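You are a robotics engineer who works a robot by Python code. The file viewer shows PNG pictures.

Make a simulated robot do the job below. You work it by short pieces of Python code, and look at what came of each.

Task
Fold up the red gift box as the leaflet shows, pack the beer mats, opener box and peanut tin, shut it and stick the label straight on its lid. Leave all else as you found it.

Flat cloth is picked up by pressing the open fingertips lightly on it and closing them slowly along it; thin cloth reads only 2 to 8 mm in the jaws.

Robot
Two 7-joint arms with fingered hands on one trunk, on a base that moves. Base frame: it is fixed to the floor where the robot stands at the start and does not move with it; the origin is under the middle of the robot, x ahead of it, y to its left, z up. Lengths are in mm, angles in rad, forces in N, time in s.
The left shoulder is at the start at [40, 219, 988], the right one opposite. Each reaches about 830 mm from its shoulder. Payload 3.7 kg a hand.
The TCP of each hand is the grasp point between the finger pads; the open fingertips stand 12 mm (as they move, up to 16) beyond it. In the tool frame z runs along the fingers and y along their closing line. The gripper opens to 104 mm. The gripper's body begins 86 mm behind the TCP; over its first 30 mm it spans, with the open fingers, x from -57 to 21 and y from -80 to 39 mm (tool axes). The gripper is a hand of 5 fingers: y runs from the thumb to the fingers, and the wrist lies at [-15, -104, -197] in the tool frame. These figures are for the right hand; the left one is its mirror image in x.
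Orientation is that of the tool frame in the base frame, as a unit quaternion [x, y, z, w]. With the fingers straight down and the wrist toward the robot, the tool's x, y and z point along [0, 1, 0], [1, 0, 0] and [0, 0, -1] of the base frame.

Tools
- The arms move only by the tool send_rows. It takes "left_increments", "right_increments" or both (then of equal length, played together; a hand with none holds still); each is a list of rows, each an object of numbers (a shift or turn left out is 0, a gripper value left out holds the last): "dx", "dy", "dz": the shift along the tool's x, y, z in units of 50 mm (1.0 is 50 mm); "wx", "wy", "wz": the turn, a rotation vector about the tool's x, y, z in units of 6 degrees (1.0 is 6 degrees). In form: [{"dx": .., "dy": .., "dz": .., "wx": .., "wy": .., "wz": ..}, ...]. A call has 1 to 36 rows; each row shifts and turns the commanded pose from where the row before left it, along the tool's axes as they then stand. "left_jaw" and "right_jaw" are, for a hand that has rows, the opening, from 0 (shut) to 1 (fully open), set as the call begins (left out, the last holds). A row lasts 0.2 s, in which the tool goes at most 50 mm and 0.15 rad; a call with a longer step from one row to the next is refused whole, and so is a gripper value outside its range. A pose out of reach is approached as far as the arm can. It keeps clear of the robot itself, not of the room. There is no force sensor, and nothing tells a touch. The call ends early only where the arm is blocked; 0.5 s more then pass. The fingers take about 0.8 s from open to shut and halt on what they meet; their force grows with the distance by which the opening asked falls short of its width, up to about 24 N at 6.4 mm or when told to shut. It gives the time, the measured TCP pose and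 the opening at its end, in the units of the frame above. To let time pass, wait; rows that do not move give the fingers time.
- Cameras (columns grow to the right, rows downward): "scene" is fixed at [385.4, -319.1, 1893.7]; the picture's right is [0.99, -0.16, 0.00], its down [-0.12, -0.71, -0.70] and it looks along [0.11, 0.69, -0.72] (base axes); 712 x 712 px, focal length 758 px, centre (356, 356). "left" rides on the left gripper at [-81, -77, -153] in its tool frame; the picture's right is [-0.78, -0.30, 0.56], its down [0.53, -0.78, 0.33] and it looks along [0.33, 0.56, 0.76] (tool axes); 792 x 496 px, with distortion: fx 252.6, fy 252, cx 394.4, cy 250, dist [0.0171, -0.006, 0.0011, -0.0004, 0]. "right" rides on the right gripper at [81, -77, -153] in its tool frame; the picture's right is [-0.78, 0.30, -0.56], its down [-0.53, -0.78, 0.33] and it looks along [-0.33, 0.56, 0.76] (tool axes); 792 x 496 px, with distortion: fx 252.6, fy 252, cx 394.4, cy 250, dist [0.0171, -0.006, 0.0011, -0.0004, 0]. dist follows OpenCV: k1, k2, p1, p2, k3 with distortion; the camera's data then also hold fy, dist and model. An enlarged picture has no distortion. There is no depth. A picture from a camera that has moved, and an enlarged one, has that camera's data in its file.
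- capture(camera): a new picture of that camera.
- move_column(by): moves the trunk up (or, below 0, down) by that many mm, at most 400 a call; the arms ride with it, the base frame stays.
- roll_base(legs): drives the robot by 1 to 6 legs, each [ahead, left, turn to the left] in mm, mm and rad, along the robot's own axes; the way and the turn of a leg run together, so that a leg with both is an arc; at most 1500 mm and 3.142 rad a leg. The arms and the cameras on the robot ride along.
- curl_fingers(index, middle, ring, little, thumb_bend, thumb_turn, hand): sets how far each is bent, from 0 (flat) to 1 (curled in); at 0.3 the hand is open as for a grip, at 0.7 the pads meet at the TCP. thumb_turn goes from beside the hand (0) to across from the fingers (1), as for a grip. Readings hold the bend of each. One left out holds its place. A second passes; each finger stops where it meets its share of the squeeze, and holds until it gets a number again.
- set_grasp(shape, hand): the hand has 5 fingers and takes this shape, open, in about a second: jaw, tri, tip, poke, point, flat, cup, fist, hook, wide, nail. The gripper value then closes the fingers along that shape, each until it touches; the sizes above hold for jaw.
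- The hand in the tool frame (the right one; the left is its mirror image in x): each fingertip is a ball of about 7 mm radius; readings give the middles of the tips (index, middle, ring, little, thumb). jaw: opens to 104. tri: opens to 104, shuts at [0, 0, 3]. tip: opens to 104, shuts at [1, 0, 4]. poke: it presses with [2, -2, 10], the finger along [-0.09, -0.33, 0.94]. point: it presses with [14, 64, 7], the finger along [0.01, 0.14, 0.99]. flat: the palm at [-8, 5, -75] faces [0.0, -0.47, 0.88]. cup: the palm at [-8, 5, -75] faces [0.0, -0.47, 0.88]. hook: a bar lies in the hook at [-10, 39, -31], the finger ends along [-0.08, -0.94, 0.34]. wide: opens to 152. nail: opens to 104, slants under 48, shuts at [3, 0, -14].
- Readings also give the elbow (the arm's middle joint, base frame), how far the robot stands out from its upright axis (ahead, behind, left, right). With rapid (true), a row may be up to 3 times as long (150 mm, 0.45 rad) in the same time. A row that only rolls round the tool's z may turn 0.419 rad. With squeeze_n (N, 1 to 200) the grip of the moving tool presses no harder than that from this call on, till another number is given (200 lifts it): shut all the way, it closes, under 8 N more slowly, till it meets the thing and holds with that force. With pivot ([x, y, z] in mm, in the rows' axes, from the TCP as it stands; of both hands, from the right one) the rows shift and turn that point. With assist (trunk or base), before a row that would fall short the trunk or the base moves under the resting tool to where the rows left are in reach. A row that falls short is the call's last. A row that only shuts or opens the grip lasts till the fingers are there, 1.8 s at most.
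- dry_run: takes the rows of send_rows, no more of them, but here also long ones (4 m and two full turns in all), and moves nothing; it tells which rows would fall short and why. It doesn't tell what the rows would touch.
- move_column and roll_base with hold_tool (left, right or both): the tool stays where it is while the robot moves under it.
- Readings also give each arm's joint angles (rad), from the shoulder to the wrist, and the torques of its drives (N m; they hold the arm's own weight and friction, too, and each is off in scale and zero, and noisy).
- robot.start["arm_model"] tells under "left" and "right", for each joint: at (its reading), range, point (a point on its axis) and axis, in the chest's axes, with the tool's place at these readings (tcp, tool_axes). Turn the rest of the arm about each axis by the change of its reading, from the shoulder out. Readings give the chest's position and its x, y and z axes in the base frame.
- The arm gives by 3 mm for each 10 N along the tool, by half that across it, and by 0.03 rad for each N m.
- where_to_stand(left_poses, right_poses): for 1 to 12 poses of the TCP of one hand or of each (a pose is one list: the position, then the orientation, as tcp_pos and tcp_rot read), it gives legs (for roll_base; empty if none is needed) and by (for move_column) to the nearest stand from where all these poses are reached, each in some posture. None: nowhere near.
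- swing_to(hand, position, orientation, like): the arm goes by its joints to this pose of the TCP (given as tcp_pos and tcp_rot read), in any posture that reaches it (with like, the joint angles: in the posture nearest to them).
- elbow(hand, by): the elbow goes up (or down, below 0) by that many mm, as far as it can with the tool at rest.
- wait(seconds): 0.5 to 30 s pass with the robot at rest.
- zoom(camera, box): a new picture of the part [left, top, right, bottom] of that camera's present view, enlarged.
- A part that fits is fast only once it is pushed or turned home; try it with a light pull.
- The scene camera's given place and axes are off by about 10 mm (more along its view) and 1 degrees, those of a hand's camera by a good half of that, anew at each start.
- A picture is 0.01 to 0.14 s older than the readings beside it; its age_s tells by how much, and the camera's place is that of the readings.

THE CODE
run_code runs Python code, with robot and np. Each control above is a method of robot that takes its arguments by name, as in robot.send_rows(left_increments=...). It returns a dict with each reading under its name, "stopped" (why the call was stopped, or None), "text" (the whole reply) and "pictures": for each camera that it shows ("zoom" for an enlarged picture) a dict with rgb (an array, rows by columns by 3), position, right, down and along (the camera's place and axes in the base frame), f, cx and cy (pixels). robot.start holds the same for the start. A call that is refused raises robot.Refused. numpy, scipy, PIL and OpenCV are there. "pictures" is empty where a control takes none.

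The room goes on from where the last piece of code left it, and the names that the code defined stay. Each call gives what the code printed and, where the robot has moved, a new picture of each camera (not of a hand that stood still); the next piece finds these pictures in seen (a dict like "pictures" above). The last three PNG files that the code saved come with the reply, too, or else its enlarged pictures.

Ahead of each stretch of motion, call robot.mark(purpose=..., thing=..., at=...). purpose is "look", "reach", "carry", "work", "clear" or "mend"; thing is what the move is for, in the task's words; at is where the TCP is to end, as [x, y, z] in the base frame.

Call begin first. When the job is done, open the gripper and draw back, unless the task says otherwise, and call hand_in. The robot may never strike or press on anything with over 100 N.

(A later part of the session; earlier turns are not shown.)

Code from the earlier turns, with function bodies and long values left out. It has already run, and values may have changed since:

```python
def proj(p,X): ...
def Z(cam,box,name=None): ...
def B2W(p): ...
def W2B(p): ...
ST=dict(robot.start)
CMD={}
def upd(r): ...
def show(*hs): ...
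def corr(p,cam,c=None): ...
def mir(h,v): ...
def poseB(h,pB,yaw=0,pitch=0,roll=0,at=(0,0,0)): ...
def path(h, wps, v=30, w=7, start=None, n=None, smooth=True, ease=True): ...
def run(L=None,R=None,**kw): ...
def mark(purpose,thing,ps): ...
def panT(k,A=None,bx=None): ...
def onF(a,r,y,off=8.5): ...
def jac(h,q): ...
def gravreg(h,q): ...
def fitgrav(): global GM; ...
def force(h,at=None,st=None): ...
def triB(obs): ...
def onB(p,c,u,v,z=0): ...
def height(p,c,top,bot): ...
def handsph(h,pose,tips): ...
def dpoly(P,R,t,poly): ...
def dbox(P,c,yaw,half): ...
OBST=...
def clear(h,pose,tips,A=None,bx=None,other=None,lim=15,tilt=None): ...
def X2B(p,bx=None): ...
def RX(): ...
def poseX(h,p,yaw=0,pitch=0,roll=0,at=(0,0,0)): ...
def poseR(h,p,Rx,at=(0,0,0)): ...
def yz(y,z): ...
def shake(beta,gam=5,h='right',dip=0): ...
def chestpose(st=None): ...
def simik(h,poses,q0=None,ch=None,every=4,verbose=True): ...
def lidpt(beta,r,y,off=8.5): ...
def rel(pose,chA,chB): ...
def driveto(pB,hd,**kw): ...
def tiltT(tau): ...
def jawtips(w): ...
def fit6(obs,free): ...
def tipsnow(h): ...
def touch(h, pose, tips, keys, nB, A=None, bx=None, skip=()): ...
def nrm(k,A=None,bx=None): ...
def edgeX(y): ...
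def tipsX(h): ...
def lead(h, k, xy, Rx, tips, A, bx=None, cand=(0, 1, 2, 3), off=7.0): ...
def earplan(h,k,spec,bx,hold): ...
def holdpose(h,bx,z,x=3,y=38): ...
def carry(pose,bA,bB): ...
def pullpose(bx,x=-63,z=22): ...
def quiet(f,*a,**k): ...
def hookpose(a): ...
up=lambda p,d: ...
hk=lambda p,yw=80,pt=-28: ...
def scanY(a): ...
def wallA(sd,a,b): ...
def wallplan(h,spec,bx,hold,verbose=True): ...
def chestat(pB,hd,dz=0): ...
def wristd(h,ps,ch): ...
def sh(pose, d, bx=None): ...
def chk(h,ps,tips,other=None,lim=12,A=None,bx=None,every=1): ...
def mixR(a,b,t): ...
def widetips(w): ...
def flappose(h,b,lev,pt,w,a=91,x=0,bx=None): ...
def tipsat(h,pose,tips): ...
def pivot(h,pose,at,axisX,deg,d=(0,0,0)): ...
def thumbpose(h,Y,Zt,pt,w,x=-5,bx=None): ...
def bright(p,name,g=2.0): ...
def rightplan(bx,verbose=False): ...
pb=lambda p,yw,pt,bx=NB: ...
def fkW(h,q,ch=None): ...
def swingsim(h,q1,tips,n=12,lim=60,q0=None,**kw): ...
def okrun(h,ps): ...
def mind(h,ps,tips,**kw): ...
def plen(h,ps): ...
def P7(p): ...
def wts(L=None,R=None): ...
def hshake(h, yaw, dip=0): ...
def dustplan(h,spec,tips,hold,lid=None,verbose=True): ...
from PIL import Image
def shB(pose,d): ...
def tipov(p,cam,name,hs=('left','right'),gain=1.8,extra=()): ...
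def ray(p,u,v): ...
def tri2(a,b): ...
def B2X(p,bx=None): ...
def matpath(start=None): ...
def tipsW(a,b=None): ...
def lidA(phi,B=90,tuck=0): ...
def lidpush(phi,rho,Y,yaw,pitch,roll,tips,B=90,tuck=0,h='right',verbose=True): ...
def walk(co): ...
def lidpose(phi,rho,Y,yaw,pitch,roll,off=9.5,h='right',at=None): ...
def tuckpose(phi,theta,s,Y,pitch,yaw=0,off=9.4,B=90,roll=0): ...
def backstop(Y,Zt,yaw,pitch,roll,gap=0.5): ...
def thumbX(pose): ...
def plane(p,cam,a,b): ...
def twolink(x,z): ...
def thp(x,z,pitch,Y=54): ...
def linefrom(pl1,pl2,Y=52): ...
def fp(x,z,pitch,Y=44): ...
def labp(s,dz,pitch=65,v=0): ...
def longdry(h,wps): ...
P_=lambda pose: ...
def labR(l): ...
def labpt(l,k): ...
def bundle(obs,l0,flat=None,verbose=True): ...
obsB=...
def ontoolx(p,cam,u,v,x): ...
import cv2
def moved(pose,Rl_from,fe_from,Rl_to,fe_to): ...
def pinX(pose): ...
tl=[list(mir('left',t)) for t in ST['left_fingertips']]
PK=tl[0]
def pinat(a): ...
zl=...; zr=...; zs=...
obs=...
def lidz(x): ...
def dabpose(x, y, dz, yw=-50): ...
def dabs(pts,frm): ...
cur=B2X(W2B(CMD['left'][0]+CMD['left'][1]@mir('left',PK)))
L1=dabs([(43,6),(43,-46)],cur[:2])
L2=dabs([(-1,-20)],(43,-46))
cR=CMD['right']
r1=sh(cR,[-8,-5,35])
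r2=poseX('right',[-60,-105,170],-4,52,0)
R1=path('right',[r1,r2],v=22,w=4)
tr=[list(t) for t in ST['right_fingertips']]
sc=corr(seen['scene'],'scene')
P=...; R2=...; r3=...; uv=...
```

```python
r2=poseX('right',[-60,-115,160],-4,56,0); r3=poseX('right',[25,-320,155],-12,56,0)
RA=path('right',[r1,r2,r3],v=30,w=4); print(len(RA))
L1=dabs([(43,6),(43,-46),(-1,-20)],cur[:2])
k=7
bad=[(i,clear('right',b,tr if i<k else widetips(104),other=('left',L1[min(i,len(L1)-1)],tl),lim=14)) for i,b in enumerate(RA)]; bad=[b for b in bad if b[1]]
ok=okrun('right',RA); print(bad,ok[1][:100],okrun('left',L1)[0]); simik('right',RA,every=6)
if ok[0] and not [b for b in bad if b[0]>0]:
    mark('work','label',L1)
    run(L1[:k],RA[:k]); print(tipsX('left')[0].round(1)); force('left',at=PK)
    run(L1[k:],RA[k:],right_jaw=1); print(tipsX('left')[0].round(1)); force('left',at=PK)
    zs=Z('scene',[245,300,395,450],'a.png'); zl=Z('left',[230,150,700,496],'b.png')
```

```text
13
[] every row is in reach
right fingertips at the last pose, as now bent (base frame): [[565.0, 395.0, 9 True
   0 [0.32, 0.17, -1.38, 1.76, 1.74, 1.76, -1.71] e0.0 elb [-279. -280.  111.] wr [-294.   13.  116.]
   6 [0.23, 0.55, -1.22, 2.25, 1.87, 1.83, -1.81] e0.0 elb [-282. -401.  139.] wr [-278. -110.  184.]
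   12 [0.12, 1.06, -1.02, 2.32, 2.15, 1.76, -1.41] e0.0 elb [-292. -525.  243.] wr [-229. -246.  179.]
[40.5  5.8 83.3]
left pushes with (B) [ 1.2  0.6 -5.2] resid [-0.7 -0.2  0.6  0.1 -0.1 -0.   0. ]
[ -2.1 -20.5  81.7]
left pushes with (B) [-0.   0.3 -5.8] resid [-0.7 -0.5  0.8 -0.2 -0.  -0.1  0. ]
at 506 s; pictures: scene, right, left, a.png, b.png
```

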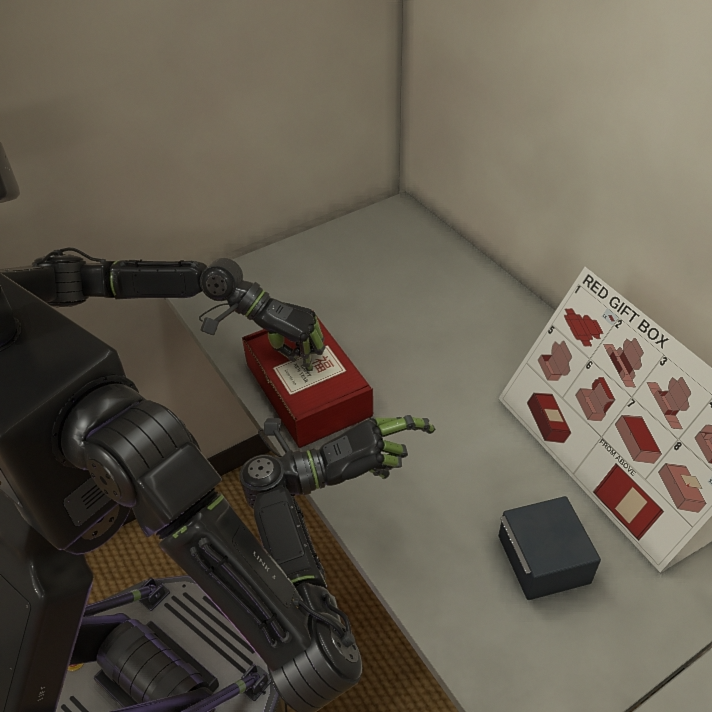

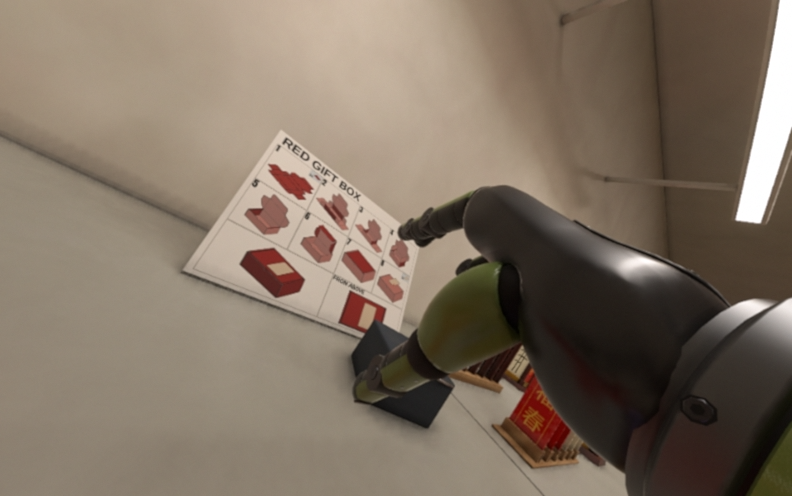

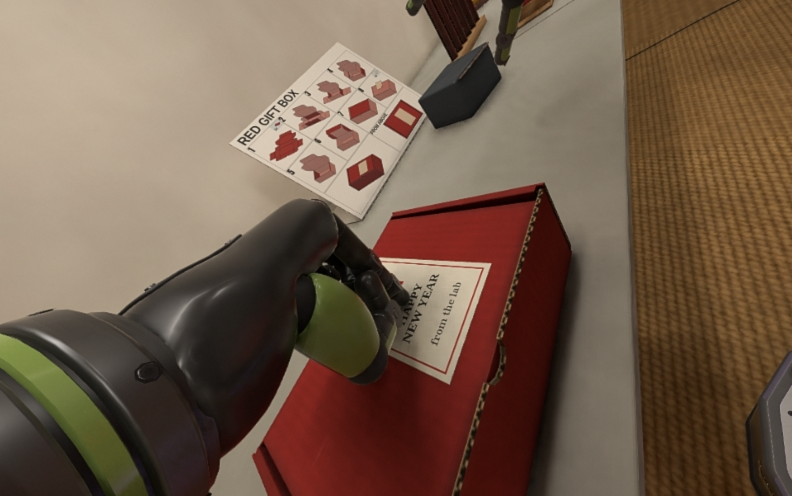

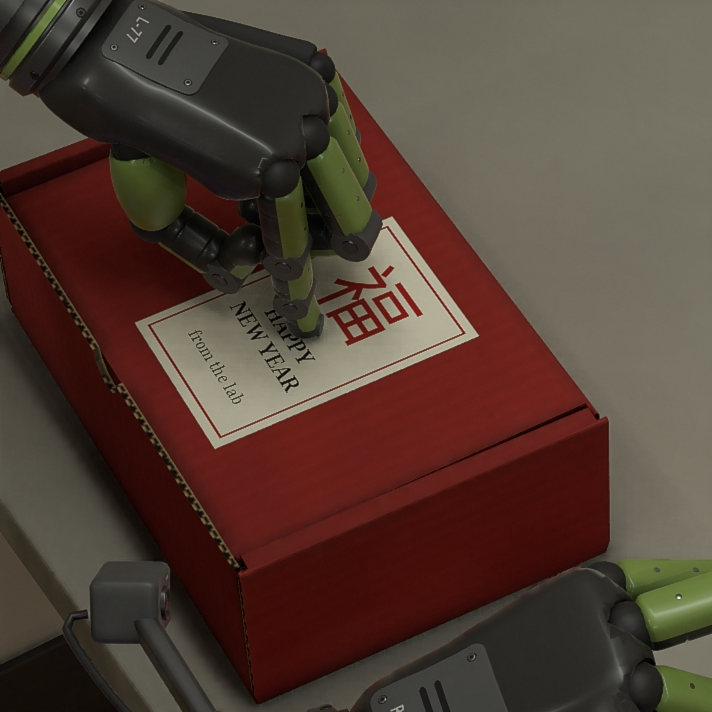

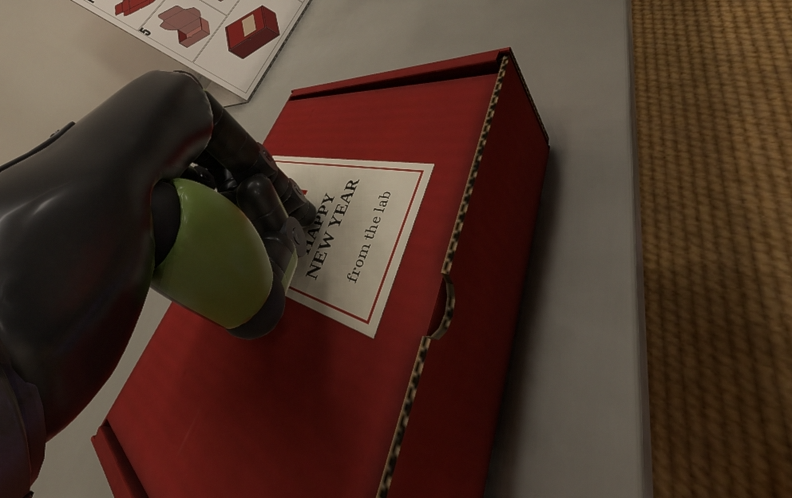

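```python
c=CMD['left']; zs0=zs
ps=[sh(c,[0,0,-1.5]),sh(c,[0,0,-3]),sh(c,[0,0,-3]),sh(c,[0,0,-3])]
mark('work','label',ps); run(ps,None); print(tipsX('left')[0].round(1)); force('left',at=PK)
ps=[sh(c,[0,0,1.6])]+[sh(c,[x,0,1.6]) for x in (1.5,3.5,5.5,7)]
mark('work','label',ps); run(ps,None); print(tipsX('left')[0].round(1)); force('left',at=PK)
zs=Z('scene',[245,300,395,450],'a.png'); zl=Z('left',[230,150,700,496],'b.png')
g=lambda p:cv2.cvtColor(p['rgb'],cv2.COLOR_RGB2GRAY).astype(np.float32)
for nm,(x0,y0,x1,y1) in dict(labelNR=(180,380,270,460),labelFR=(400,290,490,360),boxRB=(560,390,630,450),boxRF=(200,520,280,600)).items():
    print(nm,np.round(cv2.phaseCorrelate(g(zs0)[y0:y1,x0:x1],g(zs)[y0:y1,x0:x1])[0],1))
```

```text
[ -2.  -20.5  81.3]
left pushes with (B) [-0.8  1.1 -8.6] resid [-0.7 -0.4  0.6 -0.  -0.1 -0.1  0. ]
[  3.3 -21.8  82.8]
left pushes with (B) [ 0.2  0.3 -3.6] resid [-0.6 -0.3  0.6 -0.1 -0.1 -0.1  0. ]
labelNR [ 0.1 -0.1]
labelFR [0.1 0.1]
boxRB [-0.   0.1]
boxRF [ 0. -0.]
at 508 s; pictures: scene, left, a.png, b.png
```

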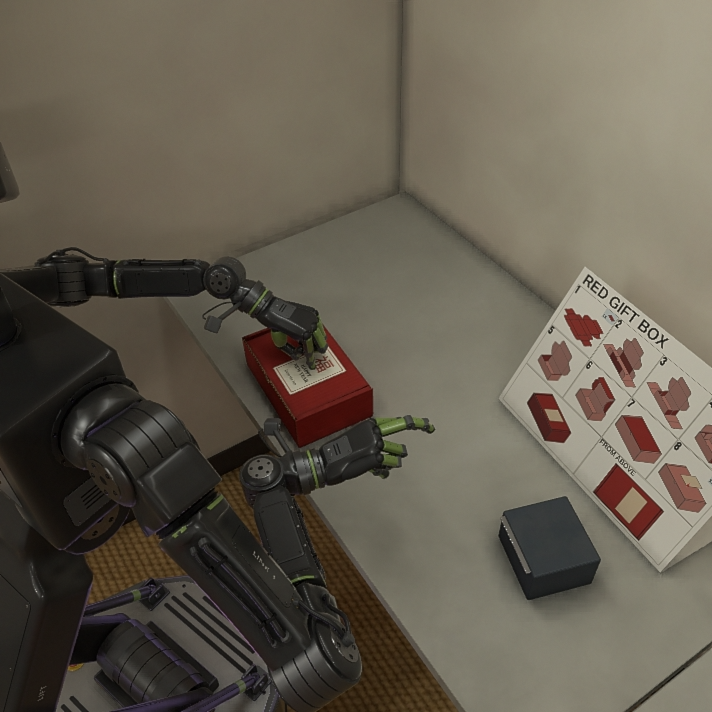

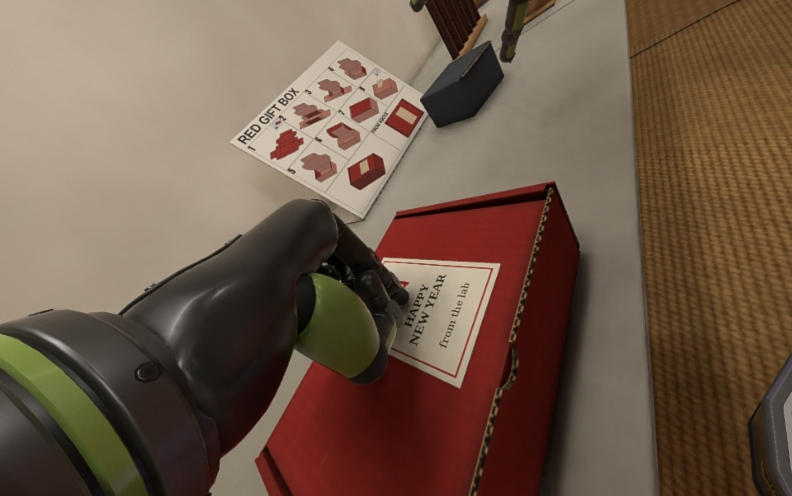

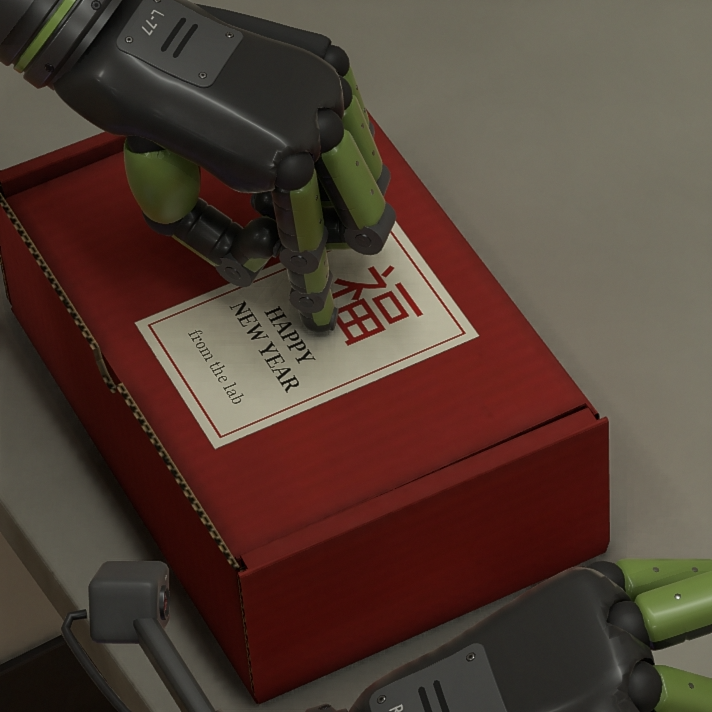

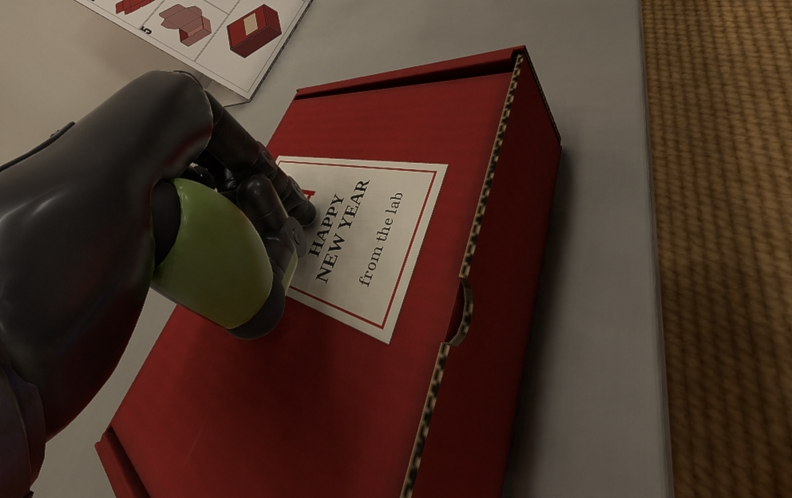

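```python
def dabs2(pts,frm):
    ps=[]; px,py=frm
    for x,y in pts:
        ps+=[dabpose(px,py,3)]+[dabpose(px+(x-px)*t,py+(y-py)*t,8) for t in (.2,.8)]
        ps+=[dabpose(x,y,3),dabpose(x,y,-2),dabpose(x,y,-6)]+[dabpose(x,y,-8.5)]*3
        px,py=x,y
    return ps
L2=dabs2([(-43,-46),(-43,6)],(6,-20))
print(okrun('left',L2)[0],[s for s in (clear('left',a,tl,lim=8) for a in L2[6::9])])
mark('work','label',L2); run(L2,None); print(tipsX('left')[0].round(1)); force('left',at=PK)
c=CMD['left']; endL=poseB('left',[-45,165,195],-15,24,0)
L3=path('left',[sh(c,[0,0,14])+(10,),sh(c,[-4,25,55]),endL],v=36,w=6)
ok=okrun('left',L3); print(len(L3),ok[0],repr(clear('left',endL,widetips(104),lim=50))); q=simik('left',L3,every=100)
if ok[0]:
    mark('clear','label',L3); run(L3,None); upd(robot.set_grasp(shape='jaw',hand='left')); show()
    zs=Z('scene',[235,300,385,450],'a.png')
```

```text
True ['lid/tip0:-7', 'lid/tip0:-7']
[-46.7   7.1  79.8]
left pushes with (B) [ 1.4 -2.3 -9.5] resid [-0.9 -0.3  0.7 -0.2  0.  -0.   0. ]
12 True ''
   0 [0.84, 0.61, -1.18, 1.72, 1.39, -0.65, -0.48] e0.0 elb [-332.  362.  237.] wr [-106.  176.  230.]
   11 [0.66, 0.9, -0.8, 2.24, 0.55, -0.96, 0.66] e0.0 elb [-418.  418.  256.] wr [-211.  225.  333.]
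left tcpB [-44.4 161.8 194.9] err [ 0.6 -3.2 -0.1] rot err [-0.1  0.   0.1] w 93.5 bend [0.33, 0.35, 0.35, 0.4, 0.35, 0.98]
   q [0.691, 0.902, -0.834, 2.241, 0.538, -0.967, 0.691] elbowB [-415.9  418.8  257.6] tq [10.21, 4.07, 6.88, 3.01, -0.56, 0.97, 0.1]
   tipsB [[2.8, 143.4, 211.7], [5.6, 160.2, 213.1], [9.0, 176.2, 214.8], [4.7, 193.8, 228.2], [-93.6, 174.8, 169.9]]
right tcpB [ -18.3 -308.7  156.1] err [-1.9  3.3  1.1] rot err [ 0.1  0.2 -0.5] w 98.1 bend [0.32, 0.3, 0.95, 0.96, 0.33, 0.97]
   q [-0.103, 0.955, -0.738, 2.328, 2.086, 1.627, -1.515] elbowB [-331.7 -517.3  212.9] tq [4.78, 7.92, 3.6, 5.64, -0.99, 0.14, -0.14]
   tipsB [[15.9, -314.4, 199.5], [12.5, -329.5, 202.4], [-72.5, -313.5, 182.1], [-83.2, -321.6, 184.3], [-47.6, -297.8, 107.0]]
t 515.8 base [26.7, 375.0, 0.744] chest [29.5, 375.7, 1192.1]
at 516 s; pictures: scene, left, a.png
```

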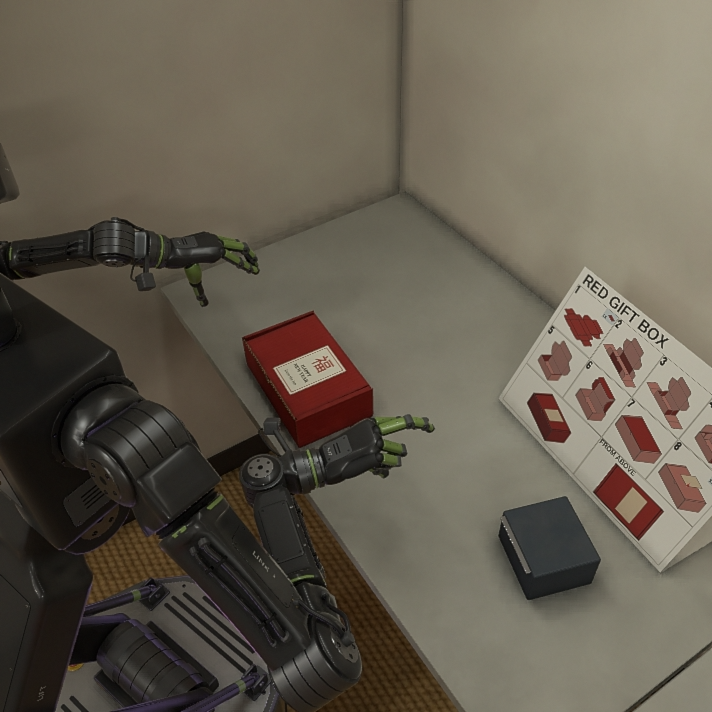

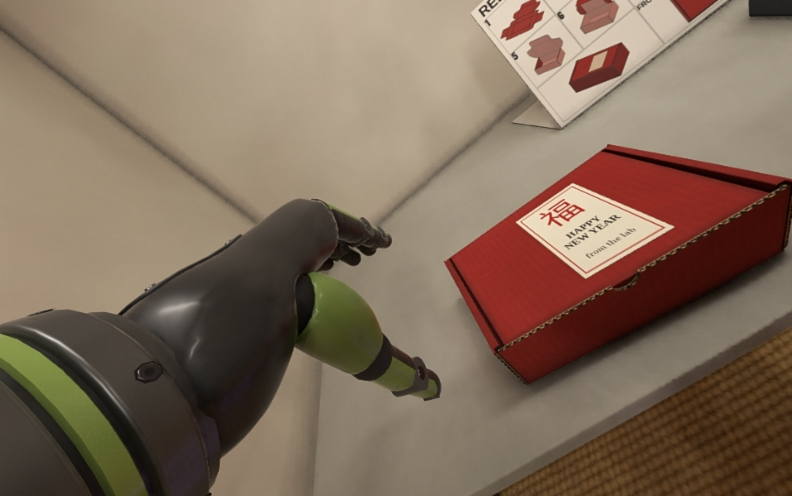

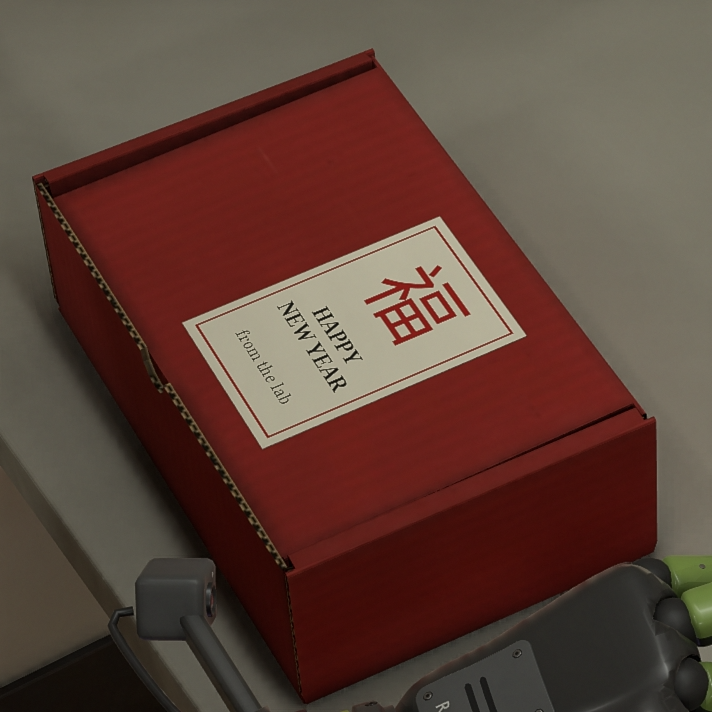

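```python
zs0=zs
upd(robot.wait(seconds=3))
zs=Z('scene',[235,300,385,450]); zl=Z('left',[430,130,792,400],'a.png')
for nm,(x0,y0,x1,y1) in dict(labelNR=(220,380,310,460),labelFR=(450,290,540,360),lidLF=(20,160,100,230)).items():
    print(nm,np.round(cv2.phaseCorrelate(g(zs0)[y0:y1,x0:x1],g(zs)[y0:y1,x0:x1])[0],1))
obs=[(zs,'scene','FL',(440,217)),(zs,'scene','FR',(526,335)),(zs,'scene','NR',(263,449)),(zs,'scene','NL',(183,323)),
     (zs,'scene','LF',(32,177)),(zs,'scene','LB',(372,49)),(zs,'scene','RF',(288,572)),(zs,'scene','RB',(656,419)),(zs,'scene','RF0',(304,704))]
bx,l=bundle(obs,[0,-19,78,0,-1.4,0],flat=(77.6,-1.8))
now=robot.capture(camera='scene')['pictures']['scene']['rgb']; st=robot.start['pictures']['scene']['rgb']
Image.fromarray(np.hstack([st,now])).save('b.png')
G=lambda a:cv2.cvtColor(a,cv2.COLOR_RGB2GRAY).astype(np.float32)
for nm,(x0,y0,x1,y1) in dict(leaflet=(520,280,700,480),stand=(490,490,610,605)).items():
    print(nm,np.round(cv2.phaseCorrelate(G(st)[y0:y1,x0:x1],G(now)[y0:y1,x0:x1])[0],1))
```

```text
labelNR [-0. -0.]
labelFR [-0.  0.]
lidLF [-0.  0.]
box [10.1 10.6 -8.9] label c [ -1.1 -20.6  77.6] yaw,pitch,roll [-0.5 -1.8  0.1]
{'FL': [56.2, 16.4, 79.4], 'FR': [55.5, -58.6, 79.3], 'NL': [-57.8, 17.4, 75.8], 'NR': [-58.4, -57.6, 75.7]}
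res mm [ 0.  -0.   0.3  0.  -0.1 -0.3 -0.2  0.3  0.3 -0.3  0.  -0.2  0.   0.5 -0.3 -0.7 -0.   0.6]
leaflet [ 0. -0.]
stand [-0.  0.]
at 522 s; pictures: scene, a.png, b.png
```

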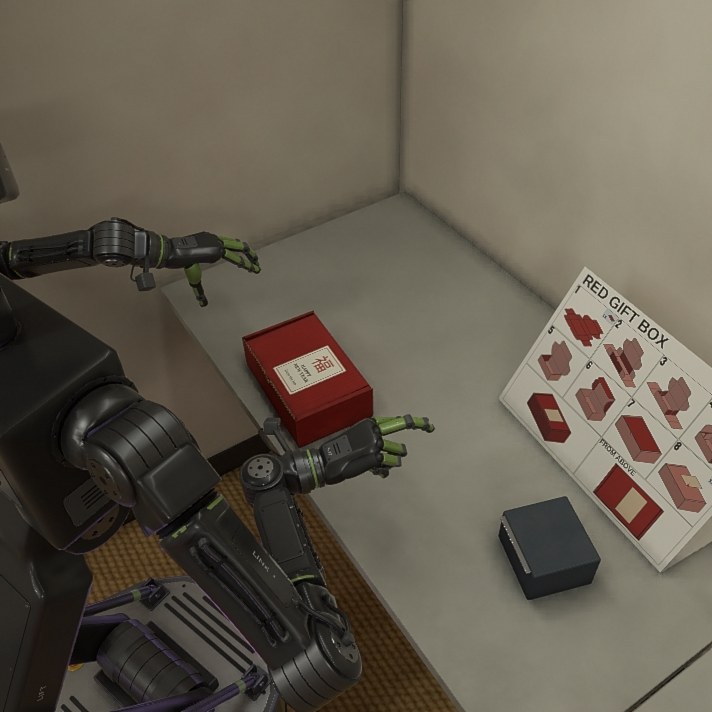

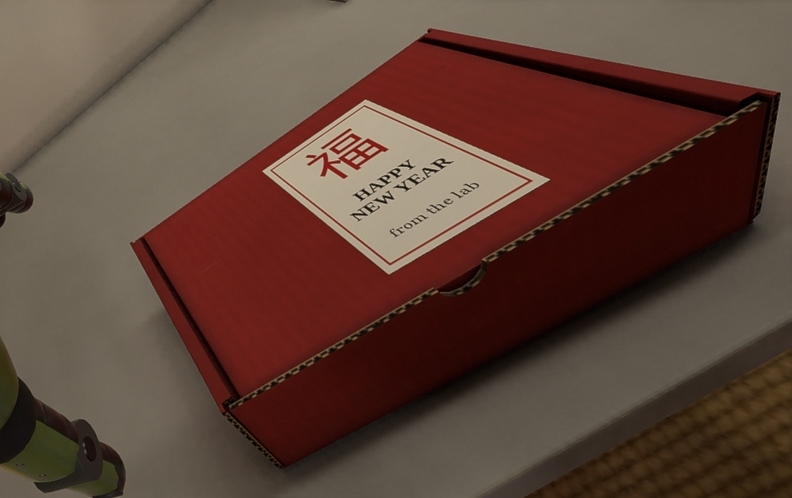

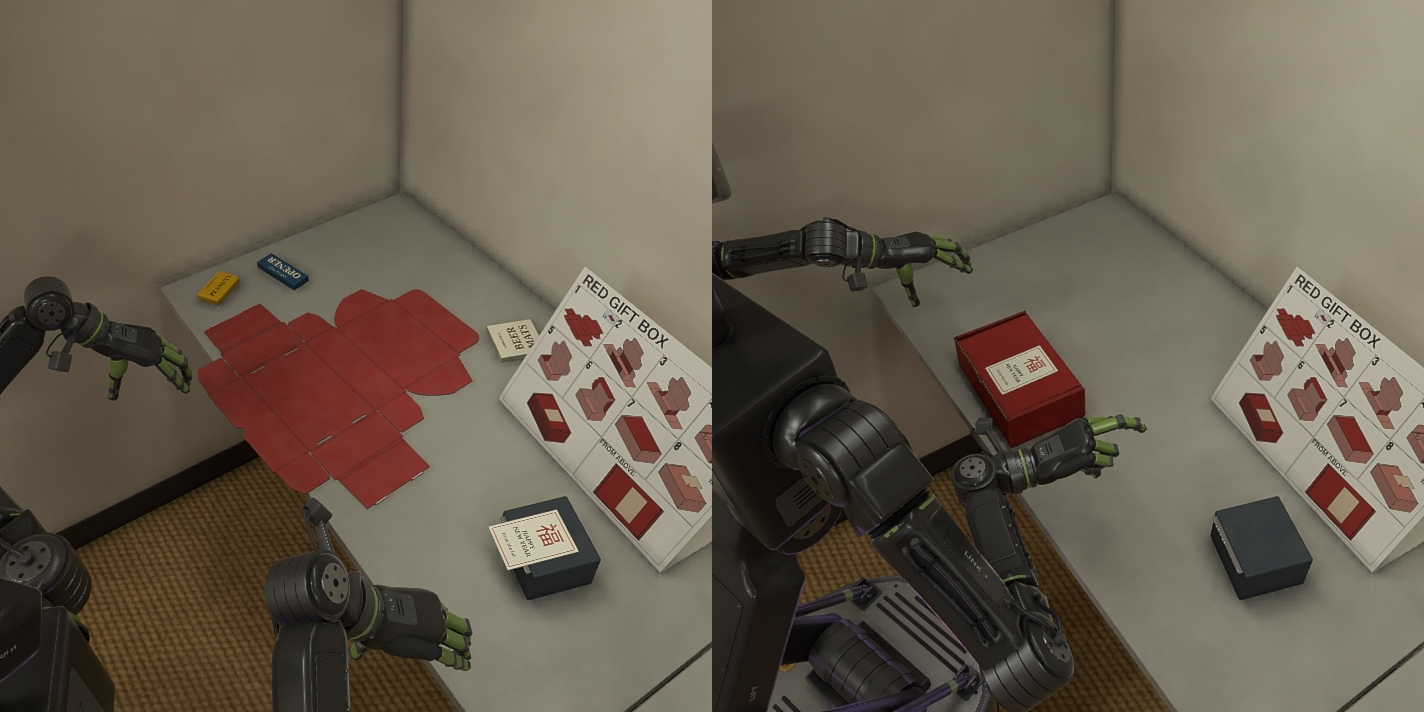

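Request:
hand_in()

```text
Handed in.
```

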